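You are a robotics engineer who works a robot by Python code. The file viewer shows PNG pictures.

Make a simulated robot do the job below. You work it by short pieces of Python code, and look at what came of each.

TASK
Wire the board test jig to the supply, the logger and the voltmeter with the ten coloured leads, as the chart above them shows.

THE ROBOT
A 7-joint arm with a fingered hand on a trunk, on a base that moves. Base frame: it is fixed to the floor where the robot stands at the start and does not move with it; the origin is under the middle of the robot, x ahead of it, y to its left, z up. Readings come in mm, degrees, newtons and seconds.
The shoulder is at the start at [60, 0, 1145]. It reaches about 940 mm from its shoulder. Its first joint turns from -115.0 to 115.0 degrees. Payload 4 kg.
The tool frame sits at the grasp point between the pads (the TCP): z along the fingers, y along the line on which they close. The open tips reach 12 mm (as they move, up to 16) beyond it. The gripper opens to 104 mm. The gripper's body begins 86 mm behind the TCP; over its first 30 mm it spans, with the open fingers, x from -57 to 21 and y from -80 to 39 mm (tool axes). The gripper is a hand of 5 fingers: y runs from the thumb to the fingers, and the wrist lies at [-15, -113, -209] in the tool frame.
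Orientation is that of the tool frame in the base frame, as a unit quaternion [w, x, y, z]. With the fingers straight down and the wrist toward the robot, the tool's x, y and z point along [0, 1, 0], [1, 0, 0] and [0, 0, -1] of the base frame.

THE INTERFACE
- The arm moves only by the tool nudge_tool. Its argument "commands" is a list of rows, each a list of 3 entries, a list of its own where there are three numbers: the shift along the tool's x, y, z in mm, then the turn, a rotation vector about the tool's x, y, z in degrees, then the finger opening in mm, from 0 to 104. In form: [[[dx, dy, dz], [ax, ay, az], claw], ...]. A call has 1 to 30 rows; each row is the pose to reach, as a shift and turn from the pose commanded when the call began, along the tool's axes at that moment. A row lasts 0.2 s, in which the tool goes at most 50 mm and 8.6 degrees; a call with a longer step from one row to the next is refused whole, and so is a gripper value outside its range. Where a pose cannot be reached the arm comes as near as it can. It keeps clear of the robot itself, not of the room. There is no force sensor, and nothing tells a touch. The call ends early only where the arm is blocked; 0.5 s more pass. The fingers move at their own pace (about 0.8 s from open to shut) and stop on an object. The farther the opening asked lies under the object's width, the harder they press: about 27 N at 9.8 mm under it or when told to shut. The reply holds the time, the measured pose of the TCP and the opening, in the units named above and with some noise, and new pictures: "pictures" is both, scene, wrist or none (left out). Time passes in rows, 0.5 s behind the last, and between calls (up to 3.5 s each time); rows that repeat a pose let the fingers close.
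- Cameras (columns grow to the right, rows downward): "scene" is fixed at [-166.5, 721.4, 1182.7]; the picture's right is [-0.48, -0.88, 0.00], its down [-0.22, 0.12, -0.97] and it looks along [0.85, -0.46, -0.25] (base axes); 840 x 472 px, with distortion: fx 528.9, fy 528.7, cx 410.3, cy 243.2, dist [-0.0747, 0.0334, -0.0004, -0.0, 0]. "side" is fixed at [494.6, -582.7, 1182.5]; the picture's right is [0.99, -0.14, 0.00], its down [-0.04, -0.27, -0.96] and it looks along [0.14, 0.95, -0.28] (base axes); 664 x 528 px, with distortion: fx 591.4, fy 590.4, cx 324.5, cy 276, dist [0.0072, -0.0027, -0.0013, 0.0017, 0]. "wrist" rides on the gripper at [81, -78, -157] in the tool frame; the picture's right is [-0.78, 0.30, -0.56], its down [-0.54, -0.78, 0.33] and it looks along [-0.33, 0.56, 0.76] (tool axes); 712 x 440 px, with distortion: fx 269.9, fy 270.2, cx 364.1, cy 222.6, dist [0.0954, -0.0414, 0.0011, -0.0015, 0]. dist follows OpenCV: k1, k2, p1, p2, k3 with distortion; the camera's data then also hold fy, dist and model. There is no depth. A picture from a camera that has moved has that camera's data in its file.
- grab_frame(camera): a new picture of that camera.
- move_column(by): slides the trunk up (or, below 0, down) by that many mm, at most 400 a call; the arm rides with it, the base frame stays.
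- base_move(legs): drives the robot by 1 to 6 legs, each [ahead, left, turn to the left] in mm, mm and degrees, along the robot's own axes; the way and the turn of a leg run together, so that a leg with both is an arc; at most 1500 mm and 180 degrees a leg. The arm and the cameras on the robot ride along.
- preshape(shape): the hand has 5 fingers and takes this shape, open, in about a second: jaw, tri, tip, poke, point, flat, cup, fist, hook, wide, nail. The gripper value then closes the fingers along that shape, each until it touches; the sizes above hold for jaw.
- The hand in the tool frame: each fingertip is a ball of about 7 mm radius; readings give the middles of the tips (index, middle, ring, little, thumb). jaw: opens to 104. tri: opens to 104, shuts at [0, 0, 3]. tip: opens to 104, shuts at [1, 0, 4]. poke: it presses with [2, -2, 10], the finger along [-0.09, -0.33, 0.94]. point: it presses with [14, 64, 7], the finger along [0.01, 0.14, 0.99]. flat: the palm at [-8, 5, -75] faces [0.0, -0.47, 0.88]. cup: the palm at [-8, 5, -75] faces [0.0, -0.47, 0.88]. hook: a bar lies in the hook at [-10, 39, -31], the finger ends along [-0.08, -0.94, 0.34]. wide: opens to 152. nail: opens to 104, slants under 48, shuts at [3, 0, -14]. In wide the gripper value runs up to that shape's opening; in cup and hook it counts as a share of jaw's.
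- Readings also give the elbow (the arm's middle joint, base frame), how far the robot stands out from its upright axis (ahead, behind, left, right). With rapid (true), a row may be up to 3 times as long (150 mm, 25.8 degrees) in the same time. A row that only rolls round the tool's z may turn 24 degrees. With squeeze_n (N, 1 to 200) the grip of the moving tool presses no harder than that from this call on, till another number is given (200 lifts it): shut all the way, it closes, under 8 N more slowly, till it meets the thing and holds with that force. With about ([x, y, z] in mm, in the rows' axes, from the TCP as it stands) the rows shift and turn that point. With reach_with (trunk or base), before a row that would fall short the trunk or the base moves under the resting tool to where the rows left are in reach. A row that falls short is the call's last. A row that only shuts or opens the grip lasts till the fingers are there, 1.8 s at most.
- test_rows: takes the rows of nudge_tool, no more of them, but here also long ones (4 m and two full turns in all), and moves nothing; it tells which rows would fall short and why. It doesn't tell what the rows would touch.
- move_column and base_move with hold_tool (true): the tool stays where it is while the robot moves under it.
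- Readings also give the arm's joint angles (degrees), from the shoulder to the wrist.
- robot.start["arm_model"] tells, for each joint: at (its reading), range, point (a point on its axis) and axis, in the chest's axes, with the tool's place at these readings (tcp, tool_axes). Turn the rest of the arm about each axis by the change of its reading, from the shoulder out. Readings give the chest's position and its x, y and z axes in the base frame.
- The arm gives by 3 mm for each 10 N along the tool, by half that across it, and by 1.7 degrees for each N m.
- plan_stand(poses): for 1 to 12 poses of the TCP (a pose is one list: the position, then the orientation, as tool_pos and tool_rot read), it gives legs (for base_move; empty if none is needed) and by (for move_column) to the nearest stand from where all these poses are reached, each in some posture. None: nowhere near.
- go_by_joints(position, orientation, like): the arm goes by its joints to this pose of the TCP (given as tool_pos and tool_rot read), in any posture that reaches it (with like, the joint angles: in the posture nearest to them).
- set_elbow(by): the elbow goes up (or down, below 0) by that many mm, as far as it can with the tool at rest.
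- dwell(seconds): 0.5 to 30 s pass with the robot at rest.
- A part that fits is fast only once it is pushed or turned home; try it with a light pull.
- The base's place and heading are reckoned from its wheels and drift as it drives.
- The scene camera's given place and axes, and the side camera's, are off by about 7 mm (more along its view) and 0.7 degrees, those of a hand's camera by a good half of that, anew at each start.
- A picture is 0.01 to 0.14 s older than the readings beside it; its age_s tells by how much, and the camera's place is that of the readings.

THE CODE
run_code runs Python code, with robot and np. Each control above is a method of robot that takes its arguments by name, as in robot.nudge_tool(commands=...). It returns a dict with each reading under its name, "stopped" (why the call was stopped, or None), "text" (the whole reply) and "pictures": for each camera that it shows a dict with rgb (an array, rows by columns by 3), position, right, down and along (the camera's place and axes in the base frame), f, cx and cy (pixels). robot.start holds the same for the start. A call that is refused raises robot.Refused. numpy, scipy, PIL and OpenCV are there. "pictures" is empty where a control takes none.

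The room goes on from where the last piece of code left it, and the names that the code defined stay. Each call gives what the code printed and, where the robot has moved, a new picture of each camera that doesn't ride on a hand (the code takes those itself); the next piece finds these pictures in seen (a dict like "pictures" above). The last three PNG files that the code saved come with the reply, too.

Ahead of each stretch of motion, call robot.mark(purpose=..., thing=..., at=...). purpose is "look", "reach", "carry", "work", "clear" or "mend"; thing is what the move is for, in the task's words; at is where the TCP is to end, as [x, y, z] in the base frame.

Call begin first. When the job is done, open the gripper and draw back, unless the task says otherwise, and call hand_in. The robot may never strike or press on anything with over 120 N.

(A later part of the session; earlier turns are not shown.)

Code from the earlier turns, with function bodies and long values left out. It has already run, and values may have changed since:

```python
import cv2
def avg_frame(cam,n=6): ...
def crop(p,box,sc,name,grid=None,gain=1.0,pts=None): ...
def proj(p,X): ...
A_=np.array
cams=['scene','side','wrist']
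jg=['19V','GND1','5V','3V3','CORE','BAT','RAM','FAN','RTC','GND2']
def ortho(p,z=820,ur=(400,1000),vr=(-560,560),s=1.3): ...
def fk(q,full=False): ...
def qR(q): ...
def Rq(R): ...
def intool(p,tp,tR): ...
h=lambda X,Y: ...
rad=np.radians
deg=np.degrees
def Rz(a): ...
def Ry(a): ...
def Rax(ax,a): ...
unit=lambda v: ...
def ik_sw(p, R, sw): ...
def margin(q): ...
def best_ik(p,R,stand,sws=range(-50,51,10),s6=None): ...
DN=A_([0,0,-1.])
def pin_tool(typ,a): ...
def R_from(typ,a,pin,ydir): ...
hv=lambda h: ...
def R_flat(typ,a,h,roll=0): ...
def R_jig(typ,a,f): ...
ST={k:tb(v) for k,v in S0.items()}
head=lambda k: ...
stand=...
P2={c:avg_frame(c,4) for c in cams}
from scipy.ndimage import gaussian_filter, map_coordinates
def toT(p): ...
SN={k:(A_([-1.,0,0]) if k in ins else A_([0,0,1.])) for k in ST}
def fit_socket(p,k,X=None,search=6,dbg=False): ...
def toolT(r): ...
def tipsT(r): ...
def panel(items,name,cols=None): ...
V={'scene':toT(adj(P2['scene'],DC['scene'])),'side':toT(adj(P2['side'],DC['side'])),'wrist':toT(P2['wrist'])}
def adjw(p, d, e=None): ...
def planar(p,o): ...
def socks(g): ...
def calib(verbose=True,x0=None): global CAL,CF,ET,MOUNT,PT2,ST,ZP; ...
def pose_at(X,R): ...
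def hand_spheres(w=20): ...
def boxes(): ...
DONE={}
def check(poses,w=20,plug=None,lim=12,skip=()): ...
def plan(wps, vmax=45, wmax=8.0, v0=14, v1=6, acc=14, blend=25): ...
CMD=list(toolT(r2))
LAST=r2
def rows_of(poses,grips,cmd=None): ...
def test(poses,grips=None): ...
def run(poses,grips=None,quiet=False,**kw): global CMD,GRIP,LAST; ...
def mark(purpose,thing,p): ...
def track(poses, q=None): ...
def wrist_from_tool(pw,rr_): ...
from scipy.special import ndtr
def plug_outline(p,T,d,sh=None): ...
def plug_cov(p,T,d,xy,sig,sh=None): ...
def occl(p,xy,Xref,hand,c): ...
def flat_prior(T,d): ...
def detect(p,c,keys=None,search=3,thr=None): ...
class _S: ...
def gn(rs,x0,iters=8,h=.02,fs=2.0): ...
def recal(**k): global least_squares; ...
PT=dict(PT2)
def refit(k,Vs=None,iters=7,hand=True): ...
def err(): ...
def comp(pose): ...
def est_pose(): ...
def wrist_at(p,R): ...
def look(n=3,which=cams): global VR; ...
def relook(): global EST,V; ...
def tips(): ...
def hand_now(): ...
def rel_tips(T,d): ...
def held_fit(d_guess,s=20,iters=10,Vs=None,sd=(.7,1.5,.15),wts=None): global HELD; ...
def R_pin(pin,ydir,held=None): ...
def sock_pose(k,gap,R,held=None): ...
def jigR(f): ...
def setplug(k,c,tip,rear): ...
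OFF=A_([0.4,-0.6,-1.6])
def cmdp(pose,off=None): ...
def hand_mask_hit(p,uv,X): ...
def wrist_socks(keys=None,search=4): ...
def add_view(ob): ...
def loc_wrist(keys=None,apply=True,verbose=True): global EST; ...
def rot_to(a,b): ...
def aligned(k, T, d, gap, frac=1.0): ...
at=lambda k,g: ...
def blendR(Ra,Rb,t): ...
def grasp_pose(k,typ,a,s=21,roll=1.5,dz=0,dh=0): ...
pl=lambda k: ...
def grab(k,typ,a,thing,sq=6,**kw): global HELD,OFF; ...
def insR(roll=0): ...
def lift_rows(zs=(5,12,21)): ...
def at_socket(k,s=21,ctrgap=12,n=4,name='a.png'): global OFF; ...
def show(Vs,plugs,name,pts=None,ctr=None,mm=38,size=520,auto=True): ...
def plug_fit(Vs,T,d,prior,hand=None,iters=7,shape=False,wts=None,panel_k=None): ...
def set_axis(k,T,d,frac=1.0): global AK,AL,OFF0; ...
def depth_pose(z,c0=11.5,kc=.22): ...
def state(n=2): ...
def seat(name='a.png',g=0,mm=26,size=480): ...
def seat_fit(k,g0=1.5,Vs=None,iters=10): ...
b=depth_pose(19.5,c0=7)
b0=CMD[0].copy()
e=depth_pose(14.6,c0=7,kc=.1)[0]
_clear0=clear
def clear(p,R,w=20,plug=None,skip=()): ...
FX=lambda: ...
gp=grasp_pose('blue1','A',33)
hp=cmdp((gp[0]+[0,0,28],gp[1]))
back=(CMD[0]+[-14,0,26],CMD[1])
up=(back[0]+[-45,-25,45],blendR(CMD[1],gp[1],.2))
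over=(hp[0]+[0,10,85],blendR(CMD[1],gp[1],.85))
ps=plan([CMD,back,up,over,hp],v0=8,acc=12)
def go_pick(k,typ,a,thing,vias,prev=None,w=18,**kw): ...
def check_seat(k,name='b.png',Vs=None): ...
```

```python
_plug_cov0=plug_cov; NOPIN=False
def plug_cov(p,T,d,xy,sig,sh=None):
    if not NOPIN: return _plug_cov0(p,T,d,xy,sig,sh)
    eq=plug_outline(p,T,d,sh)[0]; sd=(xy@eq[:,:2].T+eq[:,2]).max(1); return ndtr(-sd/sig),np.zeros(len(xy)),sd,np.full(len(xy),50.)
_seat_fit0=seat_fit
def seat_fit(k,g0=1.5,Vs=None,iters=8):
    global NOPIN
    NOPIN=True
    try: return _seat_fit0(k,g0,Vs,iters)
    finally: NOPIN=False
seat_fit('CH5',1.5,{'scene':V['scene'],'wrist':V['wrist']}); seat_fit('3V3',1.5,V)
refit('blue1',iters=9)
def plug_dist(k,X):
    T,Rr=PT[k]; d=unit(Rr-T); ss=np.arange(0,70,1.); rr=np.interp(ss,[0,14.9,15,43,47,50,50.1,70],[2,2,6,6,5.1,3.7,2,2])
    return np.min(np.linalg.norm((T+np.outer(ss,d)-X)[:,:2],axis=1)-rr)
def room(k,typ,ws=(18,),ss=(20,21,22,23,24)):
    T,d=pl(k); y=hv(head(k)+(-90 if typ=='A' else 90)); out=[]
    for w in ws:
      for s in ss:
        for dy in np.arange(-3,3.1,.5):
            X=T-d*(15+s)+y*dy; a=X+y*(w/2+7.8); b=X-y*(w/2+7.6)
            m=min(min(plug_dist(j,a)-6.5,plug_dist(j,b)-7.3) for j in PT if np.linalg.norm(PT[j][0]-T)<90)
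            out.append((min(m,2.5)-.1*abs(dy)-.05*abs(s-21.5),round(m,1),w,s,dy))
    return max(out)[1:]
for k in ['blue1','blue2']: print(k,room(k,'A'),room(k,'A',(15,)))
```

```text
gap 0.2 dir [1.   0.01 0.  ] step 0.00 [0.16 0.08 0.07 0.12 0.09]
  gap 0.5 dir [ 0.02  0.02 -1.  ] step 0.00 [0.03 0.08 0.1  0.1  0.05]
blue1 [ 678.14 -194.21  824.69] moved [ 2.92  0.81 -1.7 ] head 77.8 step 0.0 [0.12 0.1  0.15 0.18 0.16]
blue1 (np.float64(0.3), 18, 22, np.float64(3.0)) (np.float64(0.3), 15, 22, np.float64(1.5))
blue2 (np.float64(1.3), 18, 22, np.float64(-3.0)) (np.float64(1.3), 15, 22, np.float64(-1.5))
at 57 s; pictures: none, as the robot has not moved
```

```python
def grasp_pose(k,typ,a,s=21,roll=1.5,dz=0,dh=0,dy=0):
    T,Rr=PT[k]; d=unit(T-Rr); X=T-d*(15+s); X[2]=ZP-.3+dz; h=deg(np.arctan2(d[1],d[0]))
    X=X+hv(h+(-90 if typ=='A' else 90))*dy
    R=R_flat(typ,a,h+dh); Rr_=Rax(d,roll)@R
    if ((Rr_-R)@[0,-14,3])[2]*roll>0: Rr_=Rax(d,-roll)@R
    return pose_at(X,Rr_)
def carry(k,sock,Rs,thing,vias,s=21,gap=12,go=True,vmax=45):
    hov=cmdp(sock_pose(sock,gap,Rs),A_([0,-.7,-.2 if sock in jg else -1.2])); L=lift_rows()
    wps=[L[-1]]+[(p,blendR(CMD[1],Rs,t)) if np.isscalar(t) else (p,t) for p,t in vias(L[-1][0],hov[0])]+[hov]
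    ps=L+plan(wps,v0=14,v1=4,acc=10,vmax=vmax); ck=check(ps[3:],6,HELD,11,skip=(k,)); print(len(ps),ck); t=test(ps[:30])
    if not t.startswith('every'): print(t); print(track(ps)[::3].round()); return None
    if any(v[0]<2 for v in ck.values()): print('collision'); return None
    if not go: print(track(ps)[::3].round()); return None
    PT.pop(k,None); mark('carry',thing,sock_pose(sock,-15,Rs)[0])
    for i in range(0,len(ps),30): r=run(ps[i:i+30],0)
    return at_socket(sock,s=s)
def at_socket(k,s=21,n=5,name='a.png',Vs=None):
    global OFF,TD
    look(n); loc_wrist(); print('est-cmd',EST[0]-CMD[0]); OFF=EST[0]-CMD[0]
    Vs={c:V[c] for c in (Vs or cams)}
    T,d=held_fit(EST[1]@HELD[1],s=s,iters=14,Vs=Vs); print('tip-socket',T-ST[k],'angle %.1f'%deg(np.arccos(-d@SN[k])))
    show(V,[(T,d)],name,np.vstack([tips(),ST[k]]),mm=28,ctr=T-d*13,size=480); TD=(T,d); return T,d
ok=grab('blue2','A',33,'blue lead',s=22,dy=-2.8); print(ok)
if ok: carry('blue2','5V',jigR(-5),'blue lead',lambda a,h:[(a+[0,5,70],.15),(h+[0,-60,95],.8),(h+[0,0,50],1.)],s=22)
```

```text
at [ 640.51 -220.54  831.9 ] err [-1.89 -3.18  2.62] [0.05 0.27 0.08] grip 4.9 q [  7.  79. -53.  94. -61. -85.  89.] tips [0.6, 7.1, 3.1] [3.2, -15.3, 4.2] chestz 1143.0
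tips z [2.94 2.91] span 22.6 est-cmd [-1.32 -3.    2.38]
True
23 {}
at [610.03 -12.57 898.8 ] err [ 0.68 -0.6  -0.05] [ 0.17 -0.04 -0.04] grip 0.0 q [ -28.   71.  -52.  130.  -42. -102.  -36.] tips [3.3, 3.4, 4.2] [0.0, -7.1, 3.1] chestz 1144.0
loc ['19V', 'GND1', '5V', 'CORE', 'BAT', 'RAM', 'FAN', 'RTC', 'GND2', 'CH3', 'CH4', 'CH6'] -> [-0.98 -1.02 -0.15  0.12 -0.11  0.04] max res px 0.3
est-cmd [-0.72 -1.37 -0.82]
tip [594.07 -13.34 862.79] dir [-0.2   0.03 -0.98] in hand [37.28 -1.39  7.89] [0.92 0.01 0.39] pitch 22.8 yaw 0.8 step 0.02 [0.27 0.19 0.16 0.28 0.43]
  tip s 17.7 [10.02  4.38 -1.86] 11.1
  tip s 21.3 [ 9.35 -6.05 -2.09] 11.3
tip-socket [-18.33   3.75  16.8 ] angle 11.5
at 65 s; pictures: scene, side, a.png
```

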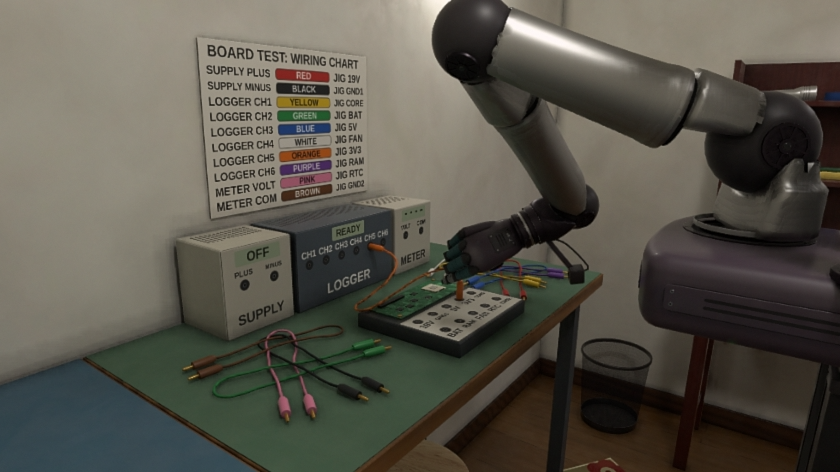

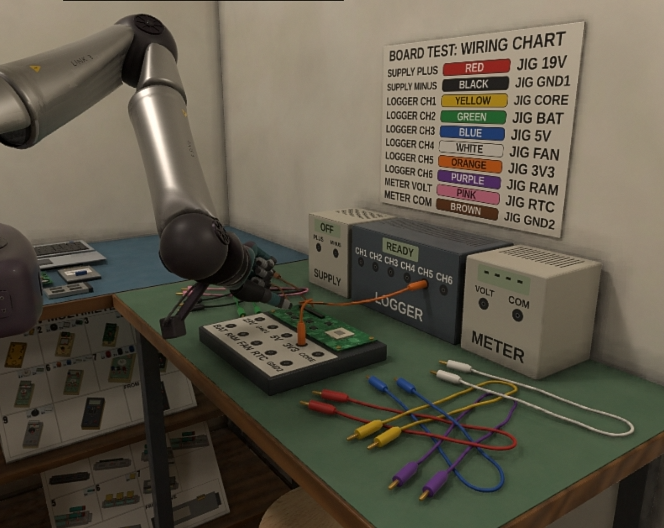

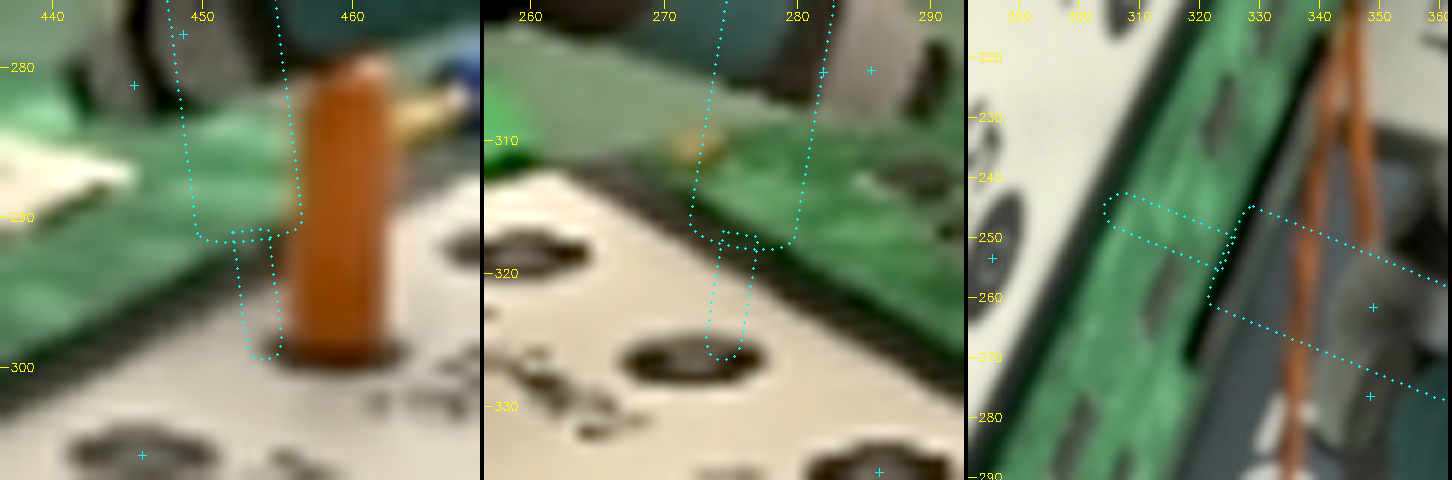

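```python
panel([(V['side'],(395,392),(32,22),12),(V['scene'],(478,282),(28,22),12)],'a.png')
setplug('blue2','side',(368,378),(386,390.5)); T,d=refit('blue2',{'side':V['side']},iters=10,hand=False); T1,d1=refit('blue1',{'side':V['side']},iters=10,hand=False)
show(FX(),[(T,d),(T1,d1)],'b.png',mm=50,size=450)
```

```text
blue2 [ 647.61 -169.22  826.61] len 42.0 head 85.0
blue2 [ 651.89 -163.4   825.36] moved [ 4.28  5.82 -1.25] head 81.4 step 0.0 [0.47 0.58 0.35 0.31 0.18]
blue1 [ 679.6  -189.24  825.07] moved [1.46 4.97 0.38] head 80.0 step 0.0 [0.5  0.55 0.36 0.34 0.18]
at 65 s; pictures: a.png, b.png
```

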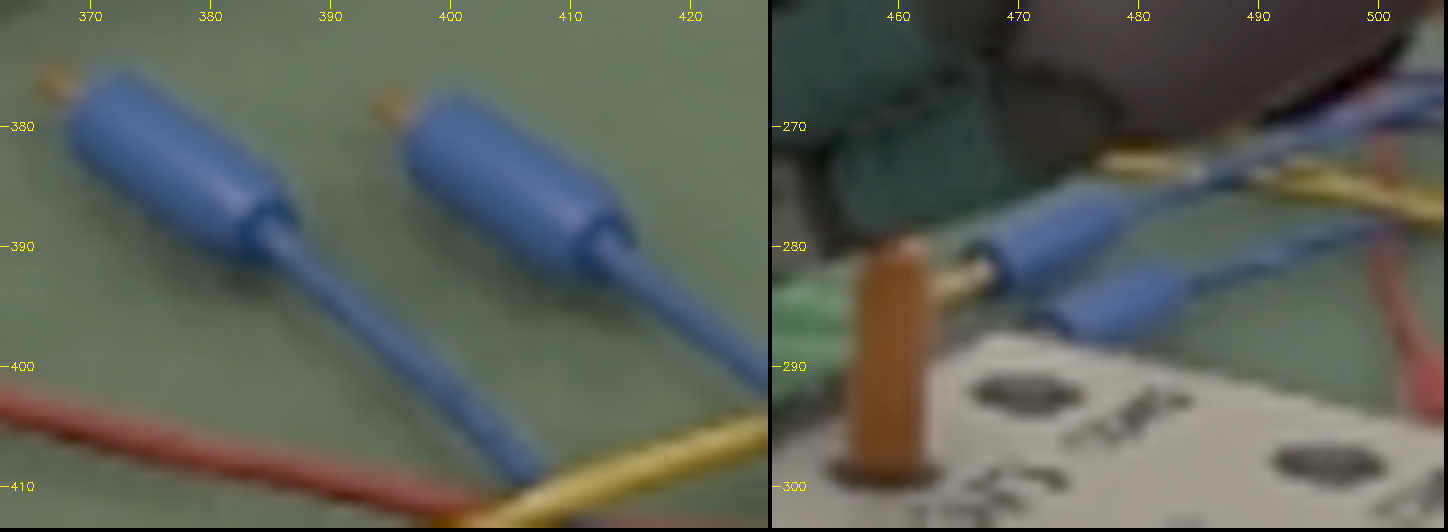

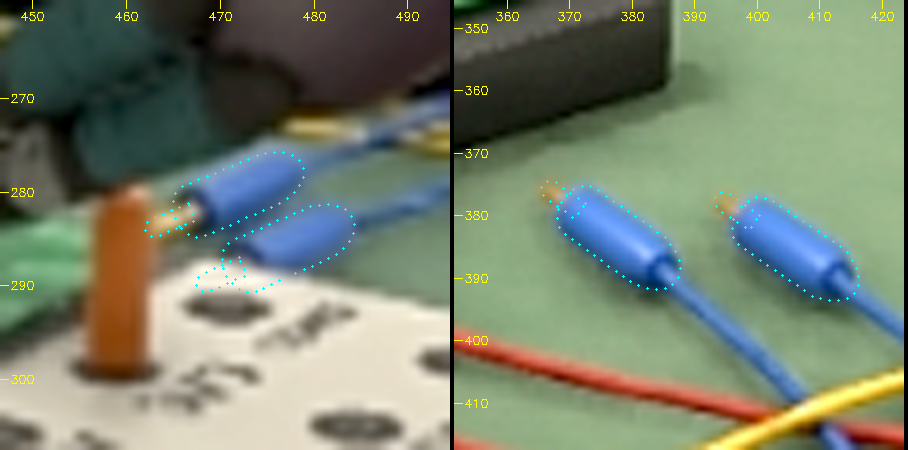

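```python
for k in ['blue1','blue2']: print(k,room(k,'A',(16,),(20,21,22,23)))
ROLL={'A':-2.3,'B':-1.0}
def grasp_pose(k,typ,a,s=21,roll=None,dz=0,dh=0,dy=0):
    roll=ROLL[typ] if roll is None else roll
    T,Rr=PT[k]; d=unit(T-Rr); X=T-d*(15+s); X[2]=ZP+.3+dz; h=deg(np.arctan2(d[1],d[0]))
    X=X+hv(h+(-90 if typ=='A' else 90))*dy
    R=R_flat(typ,a,h+dh); Rr_=Rax(d,roll)@R
    if ((Rr_-R)@[0,-14,3])[2]*roll>0: Rr_=Rax(d,-roll)@R
    return pose_at(X,Rr_)
def go_pick(k,typ,a,thing,vias,prev=None,w=16,purpose='reach',wopen=18,go=True,**kw):
    gp=grasp_pose(k,typ,a,**kw); hp=cmdp((gp[0]+[0,0,25],gp[1]),A_([0,-.6,-.8]))
    wps=[CMD]+[(p,blendR(CMD[1],gp[1],t)) if np.isscalar(t) else (p,t) for p,t in vias(hp[0])]+[hp]
    ps=plan(wps,v0=8,acc=12); ck=check(ps[1:]+[gp],w,lim=9,skip=(k,)); print(len(ps),ck)
    t=test(ps[:30])
    if not t.startswith('every') or not go: print(t[:600]); print(track(ps)[::3].round()); return None
    if any(v[0]<0 and v[1]<len(ps)-1 for v in ck.values()): print('collision'); return None
    if prev: mark('clear',prev,wps[1][0]); run([CMD],wopen,quiet=True)
    mark(purpose,thing,gp[0]); gr=[wopen if (prev and i<6) else w for i in range(len(ps))]
    if prev and abs(wopen-w)<3: gr=[w if wopen==w else wopen]*len(ps)
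    for i in range(0,len(ps),30): r=run(ps[i:i+30],gr[i:i+30])
    look(); loc_wrist(); print('est-cmd',EST[0]-CMD[0]); T,d=refit(k,iters=9)
    show(V,[(T,d)],'a.png',tips(),mm=40,size=400); return r
r=go_pick('blue1','A',33,'blue lead',lambda h:[(CMD[0]+[0,-10,55],.1),(h+[0,40,110],.7)],purpose='mend')
refit('blue2',iters=9); print(room('blue1','A',(16,),(20,21,22,23)))
```

```text
blue1 (np.float64(2.8), 16, 22, np.float64(-0.5))
blue2 (np.float64(2.8), 16, 22, np.float64(-0.5))
20 {('table', 'index'): (-0.3, 19), ('table', 'thumb'): (0.1, 19), ('blue2', 'thumb'): (6.1, 19)}
at [ 675.37 -226.84  853.9 ] err [ 1.74 -1.1  -1.31] [ 0.1  -0.2  -0.09] grip 17.2 q [ 10.  73. -48.  89. -69. -76.  97.] tips [-0.5, 14.5, 4.3] [-0.2, -15.6, 2.7] chestz 1145.2
loc ['CORE', 'CH1', 'CH2', 'CH3', 'CH4', 'CH6', 'VOLT', 'COM'] -> [-1.2   0.32  0.89 -0.02  0.03  0.05] max res px 0.1
est-cmd [-0.2  -0.62 -0.74]
blue1 [ 679.33 -189.77  825.38] moved [-0.27 -0.53  0.31] head 79.5 step 0.0 [0.11 0.06 0.15 0.16 0.17]
blue2 [ 651.53 -163.71  825.53] moved [-0.36 -0.31  0.17] head 81.5 step 0.0 [0.05 0.06 0.12 0.09 0.13]
(np.float64(2.8), 16, 22, np.float64(-0.5))
at 70 s; pictures: scene, side, a.png
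```

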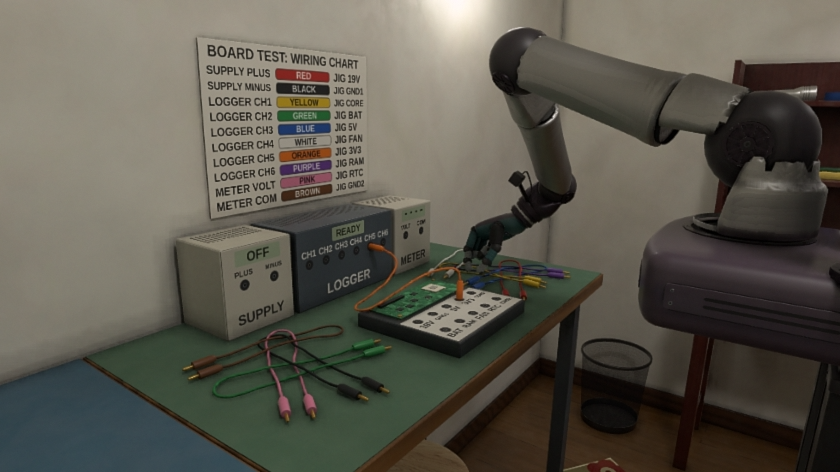

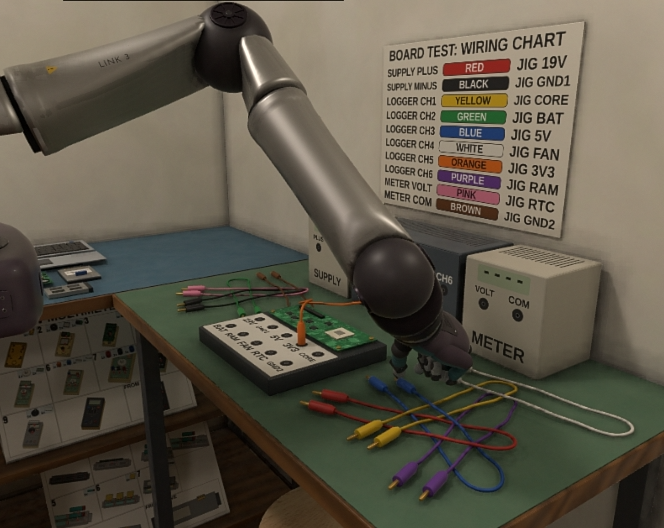

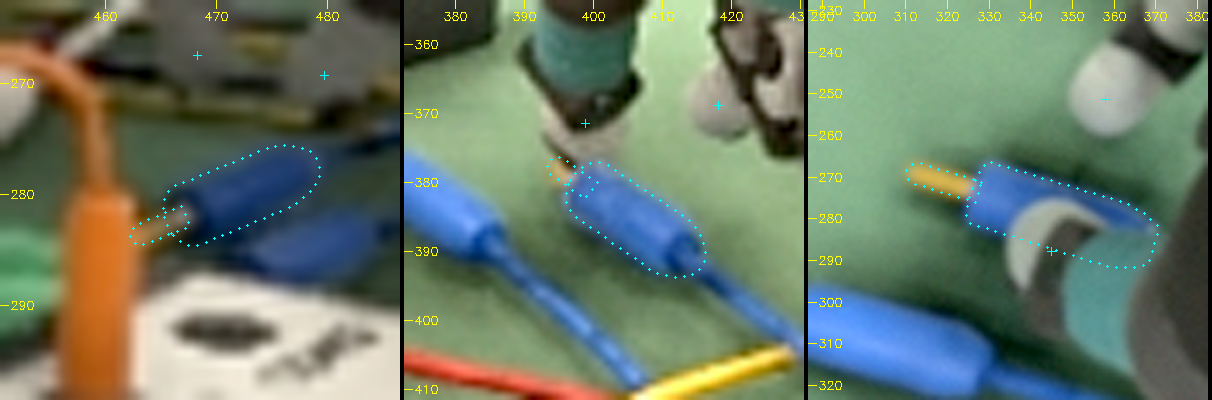

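```python
def descend(k,typ,a,thing,**kw):
    global OFF,GPZ
    OFF=EST[0]-CMD[0]
    gp=grasp_pose(k,typ,a,**kw); g=cmdp(gp); mark('reach',thing,gp[0])
    ps=plan([CMD,(g[0]+[0,0,14],g[1]),g],vmax=13,v0=8,v1=3,acc=5,blend=4)
    r=run(ps,quiet=True); stand(k)
def stand(k,fit=True):
    look(2); loc_wrist(verbose=False); ft=tips(); T,d=pl(k); y=unit(np.cross(DN,d))
    print('  give',EST[0]-CMD[0]-OFF,'tips z',ft[:,2],'lateral',(ft-T)@y,'s',(T-ft)@d-15,'span',np.linalg.norm(ft[0]-ft[1]).round(1),A_(LAST['fingertips'])[[0,4]].ravel())
descend('blue1','A',33,'blue lead',s=21.5)
show(V,[pl('blue1')],'a.png',tips(),mm=30,size=480)
```

```text
give [0.94 0.6  2.88] tips z [828.74 830.46] lateral [ 16.   -14.26] s [18.34 21.21] span 30.4 [  1.8  14.7   4.8  -0.2 -15.6   2.7]
at 72 s; pictures: scene, side, a.png
```

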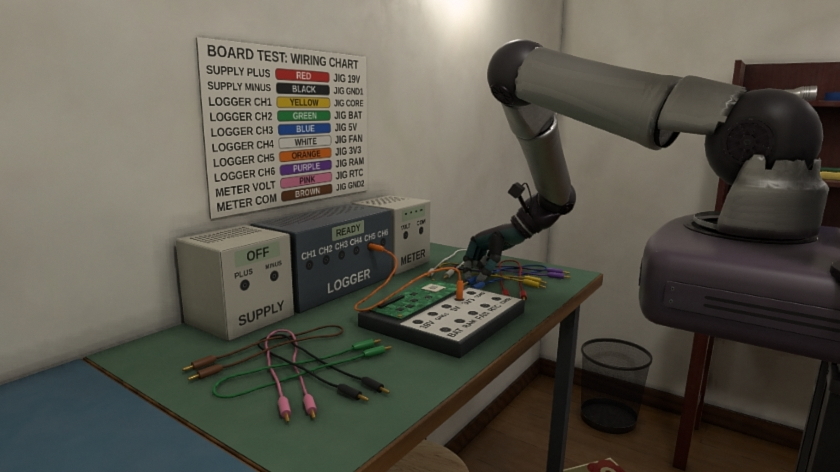

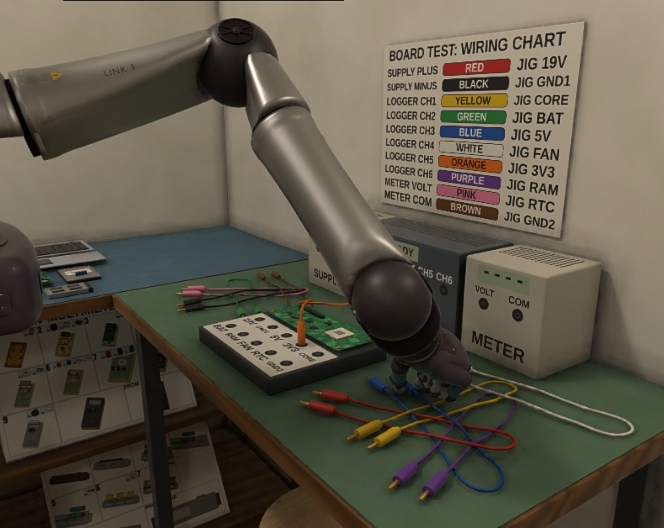

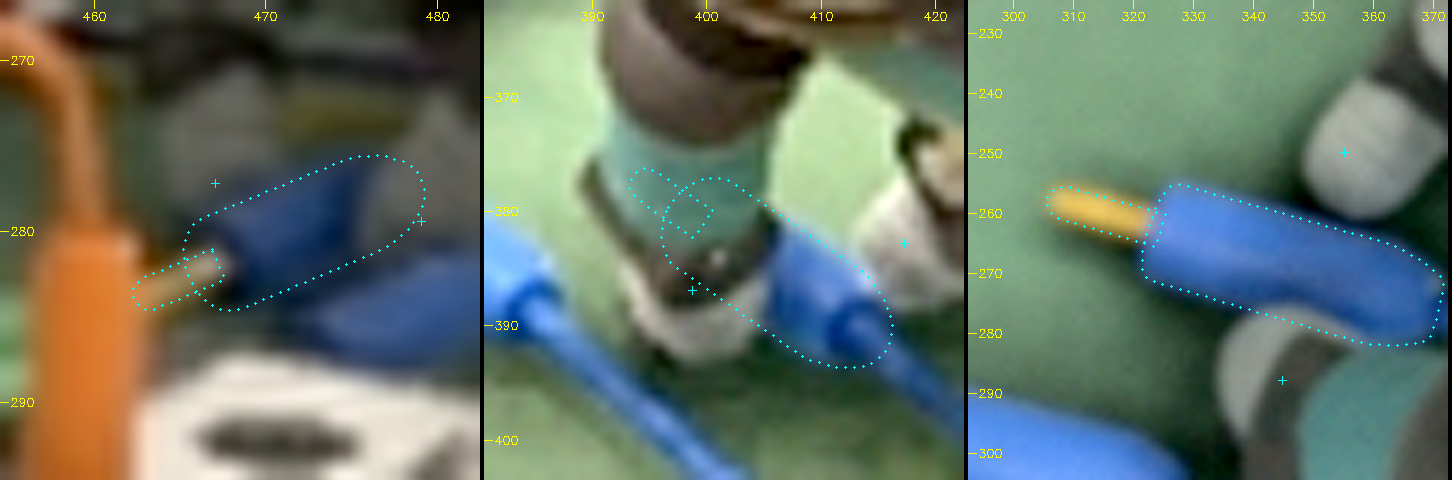

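```python
look(6); print('raw est-cmd',EST[0]-CMD[0], 'tool',toolT(LAST)[0]-CMD[0]); loc_wrist(); print(EST[0]-CMD[0],OFF); print(LAST['fingertips'])
Cc,r_,nm=hand_now(); kn=[i for i,n in enumerate(nm) if n in('mid','ring','lit')]; kn=[kn[j] for j in (3,7,14,18,25,29)]
print(Cc[kn]); X=np.vstack([tips(),Cc[kn]])
panel([(V['side'],(425,380),(40,32),11,proj(V['side'],X)),(V['scene'],(485,262),(30,32),11,proj(V['scene'],X))],'a.png')
```

```text
raw est-cmd [0.74 0.05 1.14] tool [0.29 0.01 0.95]
loc ['CORE', 'CH6', 'VOLT', 'COM'] -> [ 0.01 -0.07  0.99 -0.03 -0.06  0.04] max res px 0.1
[ 0.75 -0.01  2.14] [-0.2  -0.62 -0.74]
[[1.8, 14.7, 4.8], [-9.3, -4.7, -46.8], [-24.9, -7.4, -55.1], [-37.0, -8.2, -62.3], [-0.2, -15.6, 2.7]]
[[ 704.73 -255.7   849.59]
 [ 676.17 -250.91  851.44]
 [ 693.41 -271.7   844.23]
 [ 666.84 -267.55  848.23]
 [ 680.1  -288.4   844.22]
 [ 662.06 -282.18  847.9 ]]
at 72 s; pictures: a.png
```

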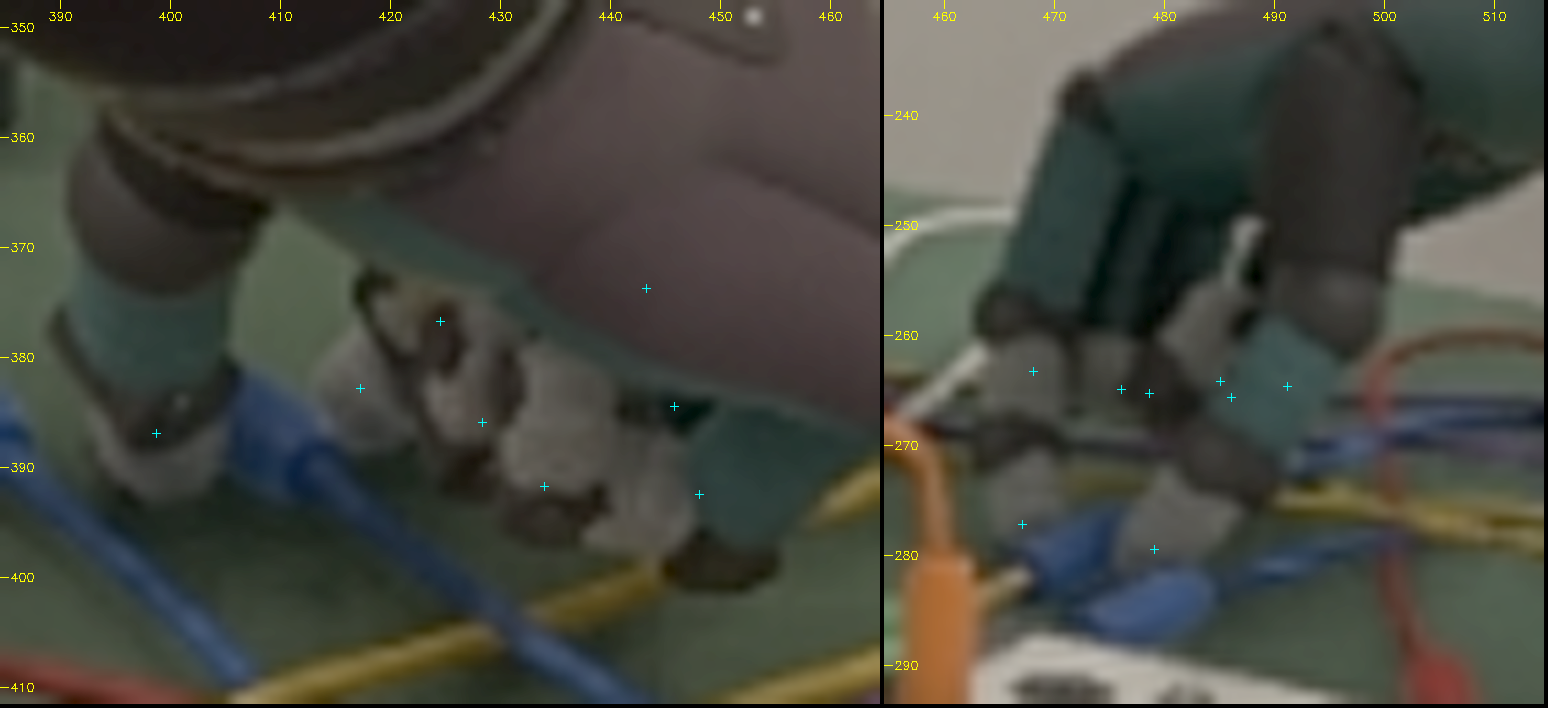

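```python
add_view(wrist_socks())
T,d=pl('blue1'); Rr_=Rax(d,3)@CMD[1]
if ((Rr_-CMD[1])@[0,-14,3])[2]>0: Rr_=Rax(d,-3)@CMD[1]
g=(CMD[0]+[-.6,0,1.6],Rr_)
r=run([g,g],[16,0],squeeze_n=6,quiet=True); stand('blue1')
def lift_check(k,s=21.5):
    global HELD
    T,d=pl(k); r=run(lift_rows((4,10,18,25)),0,quiet=True); look(3); loc_wrist(verbose=False); ft=tips(); sp=np.linalg.norm(ft[0]-ft[1]); print('lifted: span %.1f grip %.1f'%(sp,r['grip_width']))
    if sp<18: return False
    held_fit(d,s=s); return True
mark('carry','blue lead',ST['5V']+[0,0,22]); ok=lift_check('blue1'); print(ok)
show(V,[(EST[0]+EST[1]@HELD[0],EST[1]@HELD[1])] if ok else [pl('blue1')],'a.png',tips(),mm=32,size=440)
```

```text
give [-0.69  0.34  1.13] tips z [830.24 829.87] lateral [ 10.09 -13.51] s [21.55 20.56] span 23.6 [  0.3  10.8   2.6   1.  -12.8   3.2]
lifted: span 23.3 grip 10.5
tip [ 678.47 -190.06  850.29] dir [ 0.19  0.98 -0.09] in hand [27.68 -0.06 25.85] [0.78 0.01 0.62] pitch 38.4 yaw 0.5 step 0.00 [0.14 0.06 0.24 0.16 0.17]
  tip s 19.4 [11.47 -2.2   0.84] 11.7
  tip s 19.9 [-11.38   2.41   1.68] 11.7
True
at 74 s; pictures: scene, side, a.png
```

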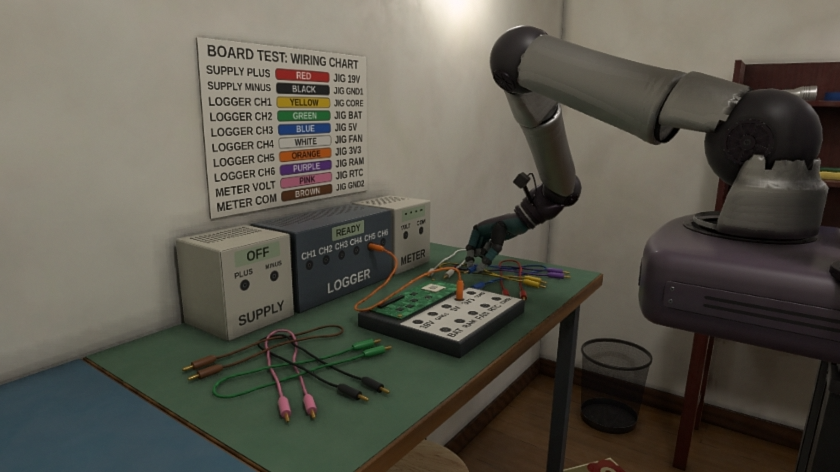

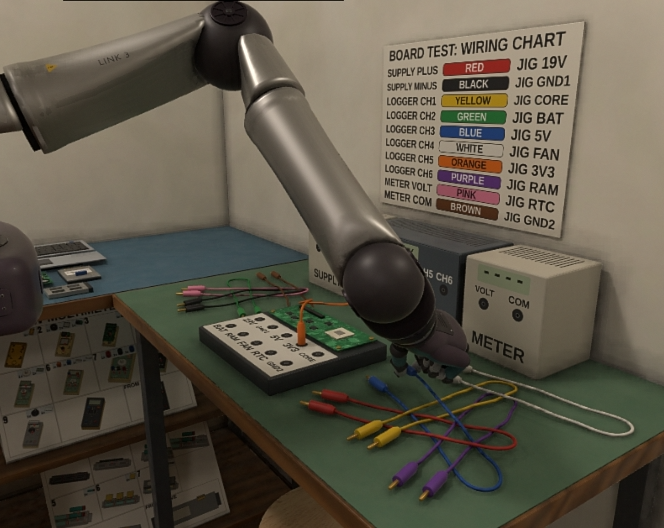

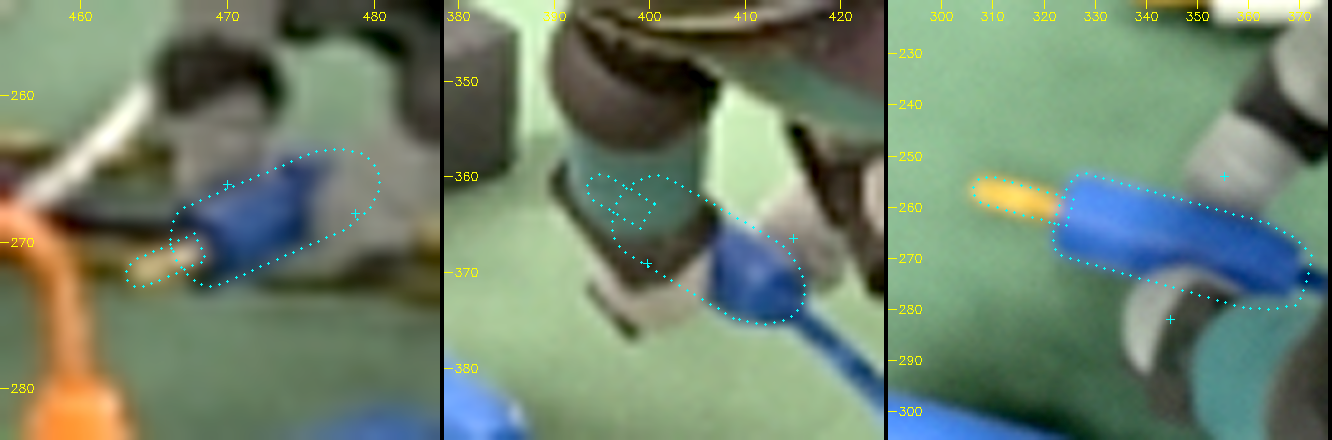

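```python
def carry(k,sock,Rs,thing,vias,s=21,gap=12,go=True,vmax=45):
    hov=cmdp(sock_pose(sock,gap,Rs),A_([-.4,-1.,-.5 if sock in jg else -1.2]))
    wps=[CMD]+[(p,blendR(CMD[1],Rs,t)) if np.isscalar(t) else (p,t) for p,t in vias(CMD[0],hov[0])]+[hov]
    ps=plan(wps,v0=12,v1=4,acc=10,vmax=vmax); ck=check(ps,10,HELD,11,skip=(k,)); print(len(ps),ck); t=test(ps[:30])
    if not t.startswith('every') or not go: print(t[:600]); print(track(ps)[::3].round()); return None
    if any(v[0]<2 for v in ck.values()): print('collision'); return None
    PT.pop(k,None); mark('carry',thing,sock_pose(sock,-15,Rs)[0])
    for i in range(0,len(ps),30): r=run(ps[i:i+30],0)
    return at_socket(sock,s=s)
carry('blue1','5V',jigR(-5),'blue lead',lambda a,h:[(a+[0,5,65],.15),(h+[0,-60,95],.8),(h+[0,0,50],1.)],s=20)
ob=wrist_socks(); add_view(ob)
```

```text
20 {}
at [609.91 -14.63 894.6 ] err [ 0.15  0.78 -1.63] [-0.03  0.12 -0.14] grip 10.6 q [-28.  68. -52. 130. -47. -96. -34.] tips [1.1, 11.3, 3.9] [2.1, -13.5, 2.2] chestz 1144.1
loc ['19V', 'GND1', '5V', 'CORE', 'BAT', 'RAM', 'FAN', 'RTC', 'GND2'] -> [-0.99 -0.7  -0.24  0.02 -0.06  0.05] max res px 0.2
est-cmd [-1.02  0.18 -1.61]
tip [602.4  -14.58 858.15] dir [-0.22  0.01 -0.97] in hand [32.55  0.45 17.63] [0.9  0.   0.43] pitch 25.5 yaw 0.0 step 0.04 [0.28 0.16 0.14 0.2  0.38]
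  tip s 19.3 [ 2.06 10.72 -0.36] 10.9
  tip s 19.1 [ -2.04 -13.81   0.32] 14.0
tip-socket [-10.     2.51  12.17] angle 12.9
at 79 s; pictures: scene, side, a.png
```

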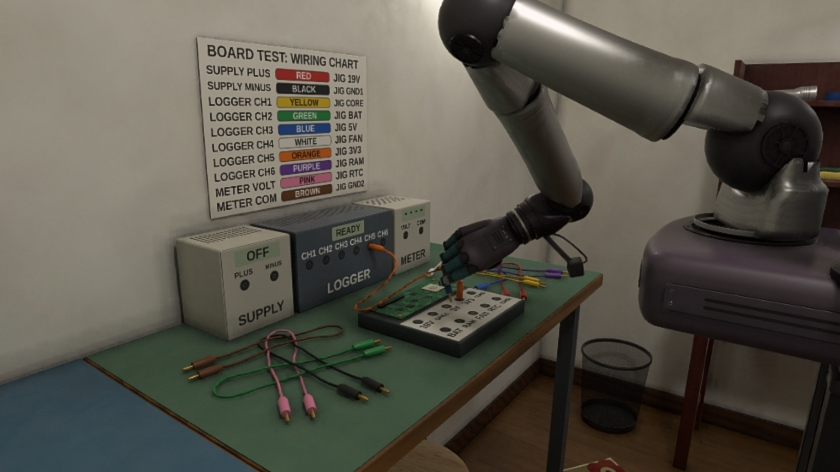

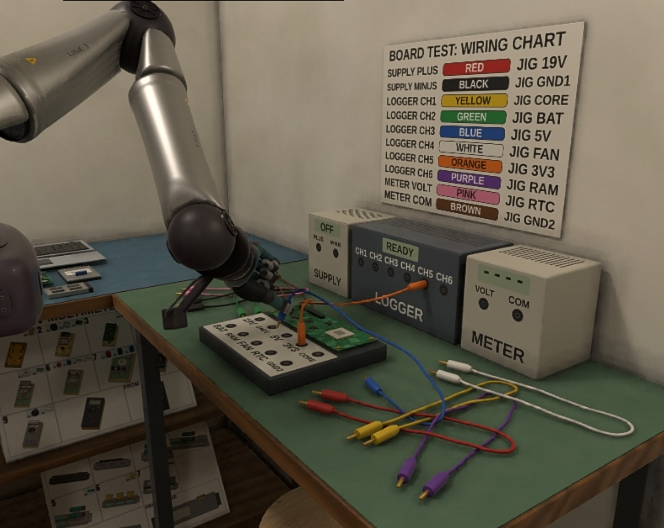

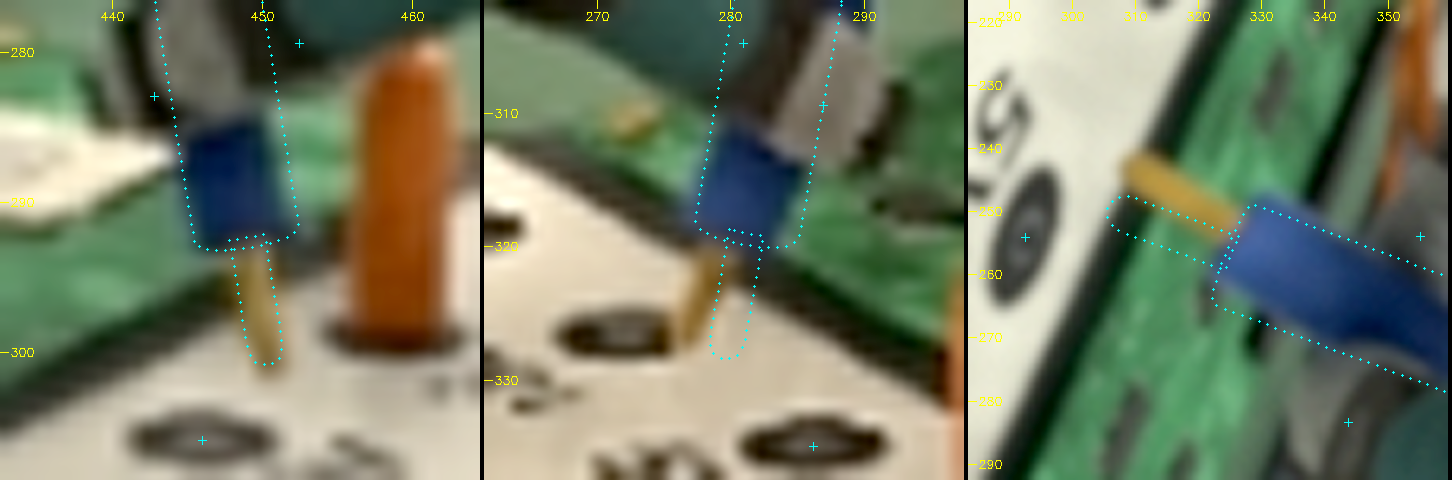

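```python
def gold(p):
    im=cv2.GaussianBlur(p['rgb'].astype(np.float32),(0,0),.8); R,G,B=im[...,0],im[...,1],im[...,2]; S=R+G+B+30
    return np.clip(((R+G)/2-B)/S-1.5*np.maximum(0,G-R)/S-1.2*np.maximum(0,R-G-.3*R)/S,0,.2)
def coarse(d0,s=21,rng=24,Vs=None):
    Vs=Vs or V; ft=tips(); y=unit(ft[0]-ft[1]); m=ft.mean(0); e=unit(np.cross(y,d0)); best=[]
    a,b,ss,oo=[x.ravel() for x in np.meshgrid(np.arange(-rng,rng+1,1.5),np.arange(-rng,rng+1,1.5),[s-3,s,s+3],[-1.5,0,1.5])]
    D=d0+np.outer(np.tan(rad(a)),e)+np.outer(np.tan(rad(b)),y); D/=np.linalg.norm(D,axis=1)[:,None]; T=m+np.outer(oo,e)+D*(15+ss)[:,None]
    sc=-(a*a+b*b)/rng**2*.02; hd=hand_now()
    for c,p in Vs.items():
        g=gold(p)
        for t,w in ((2,1),(5,1),(8,1),(11,1),(-3.5,-.7)):
            uv=proj(p,T-D*t); val=map_coordinates(g,[uv[:,1],uv[:,0]],order=1); sc+=w*val*(1.3 if c=='wrist' else 1)
    i=np.argmax(sc); return T[i],D[i]
def held_fit(d_guess,s=20,iters=10,Vs=None,sd=(1.,1.5,.3),wts=None,init=None):
    ft=tips(); y=unit(ft[0]-ft[1]); m=ft.mean(0)+y*.4; d0=unit(d_guess)
    def pr(T,d):
        v=m-T; e=v-(v@d)*d; return np.r_[e@y/sd[0],(e-(e@y)*y)/sd[1],(d-d0)/sd[2],(-v@d-15-s)/4]
    T0_,d1=init if init is not None else (m+d0*(15+s),d0)
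    T,d,inf=plug_fit(Vs or V,T0_,d1,pr,hand_now(),iters=iters,wts=wts)
    global HELD
    p,R=EST; HELD=((T-p)@R,d@R); v=ft-T; zt=unit(R[:,2]-(R[:,2]@d)*d)
    print('dir',d,'pitch %.1f yaw %.1f'%(deg(np.arcsin(HELD[1][2])),deg(np.arcsin(HELD[1][1]))),'step %.2f'%inf['step'],inf['sd'],'s',-v@d-15,'past axis',v@zt,'y',v@y); return T,d
def at_socket(k,s=21,n=5,name='a.png',Vs=None,relook_=True,search=True):
    global OFF,TD
    if relook_: look(n); loc_wrist(); print('est-cmd',EST[0]-CMD[0])
    OFF=EST[0]-CMD[0]; Vs={c:V[c] for c in (Vs or cams)}; d0=EST[1]@HELD[1]
    T,d=held_fit(d0,s=s,iters=12,Vs=Vs,init=coarse(d0,s,Vs=Vs) if search else None); print('tip-socket',T-ST[k],'angle %.1f'%deg(np.arccos(-d@SN[k])))
    show(V,[(T,d)],name,np.vstack([tips(),ST[k]]),mm=28,ctr=T-d*13,size=480); TD=(T,d); return T,d
at_socket('5V',20,relook_=False)
crop(V['side'],(270,280,540,510),5,'b.png',10,1.3)
```

```text
dir [-0.34  0.17 -0.93] pitch 17.5 yaw 8.6 step 0.00 [0.23 0.13 0.12 0.13 0.31] s [18.18 21.47] past axis [-0.74 -1.49] y [  7.06 -17.82]
tip-socket [-12.89   7.15  12.92] angle 22.1
at 79 s; pictures: a.png, b.png
```

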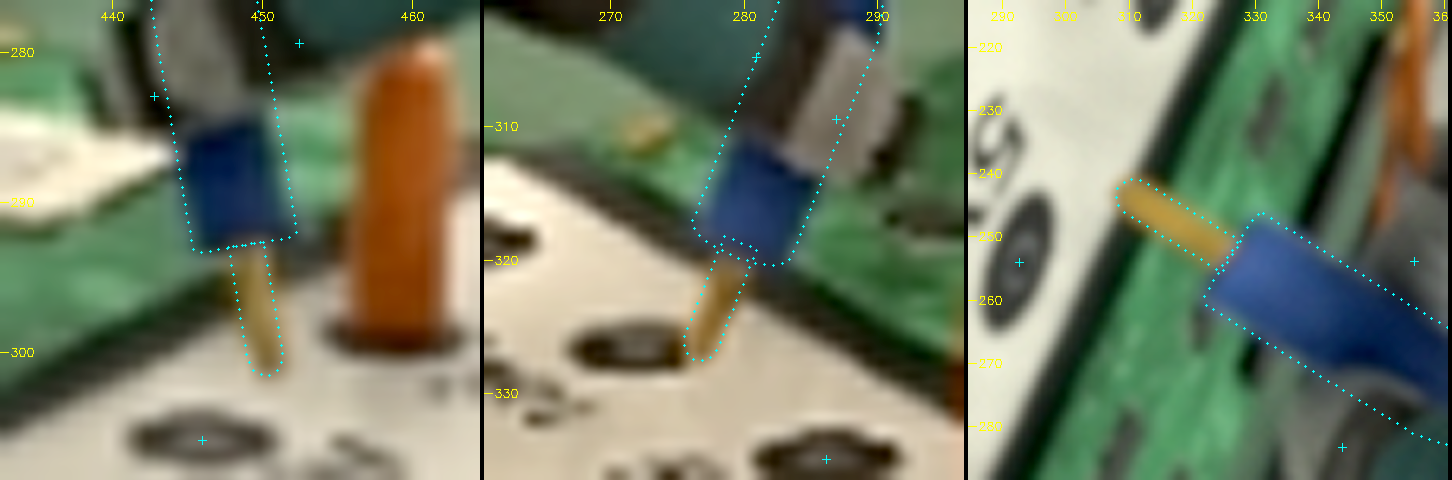

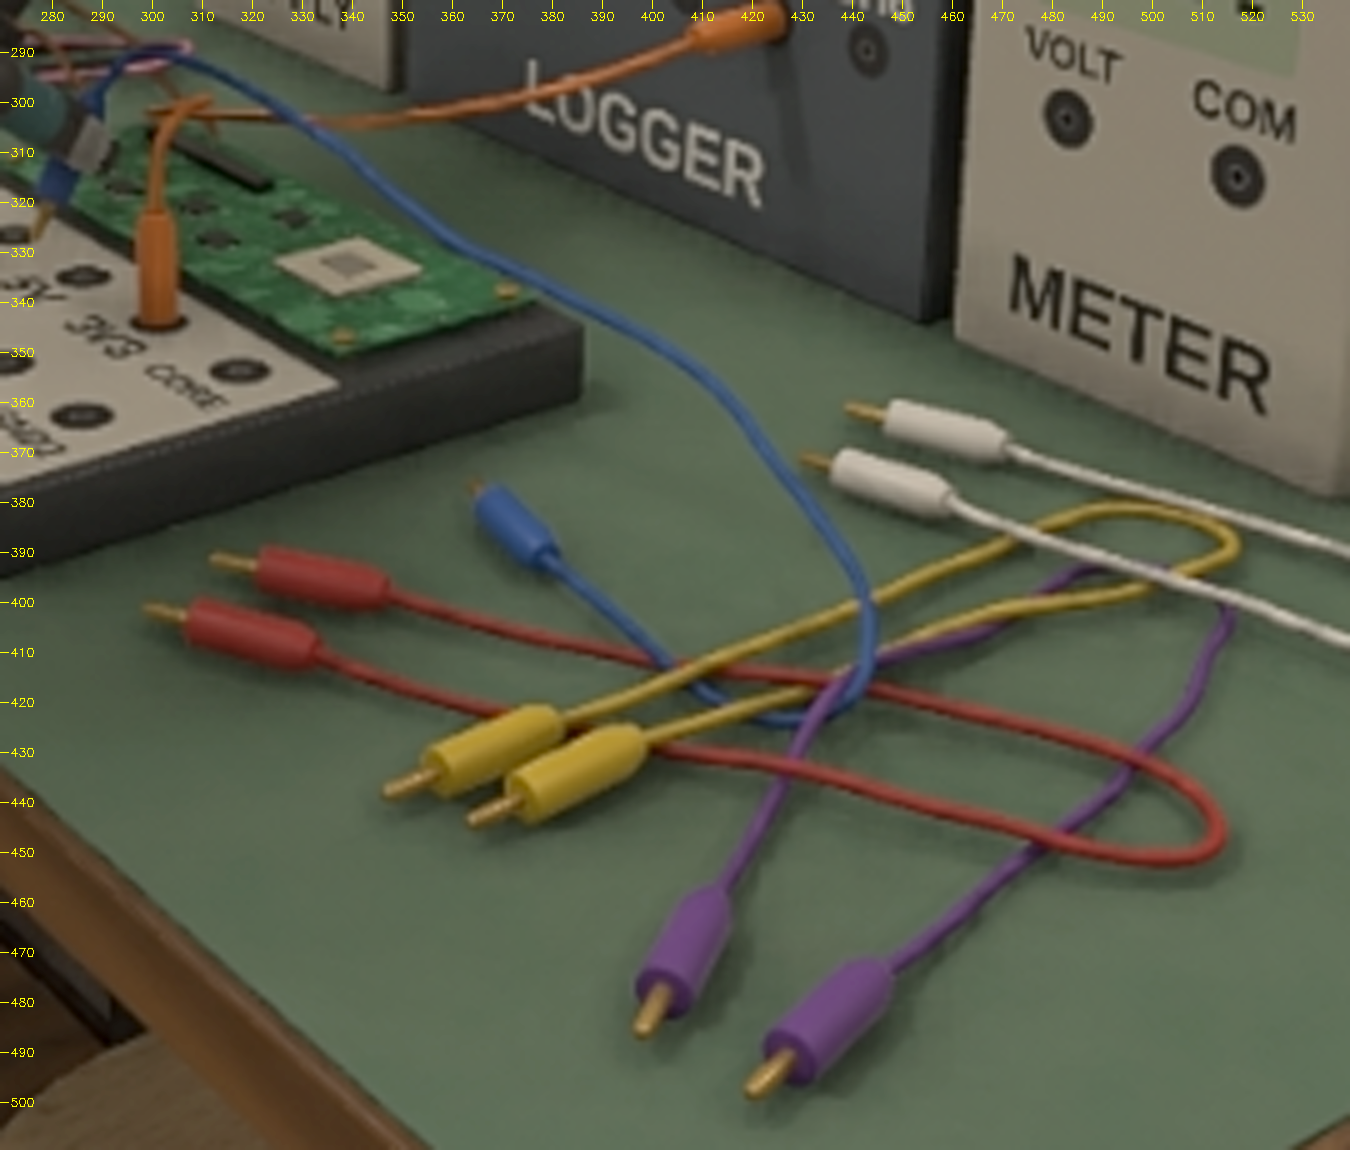

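```python
Ps=avg_frame('side',14); Pc=avg_frame('scene',14)
crop(Ps,(370,372,530,460),10,'a.png',10,1.5)
crop(Pc,(245,322,345,392),14,'b.png',10,1.6)
crop(P2['wrist'],(0,60,250,240),6,'c.png',10,1.6)
```

```text
at 79 s; pictures: a.png, b.png, c.png
```

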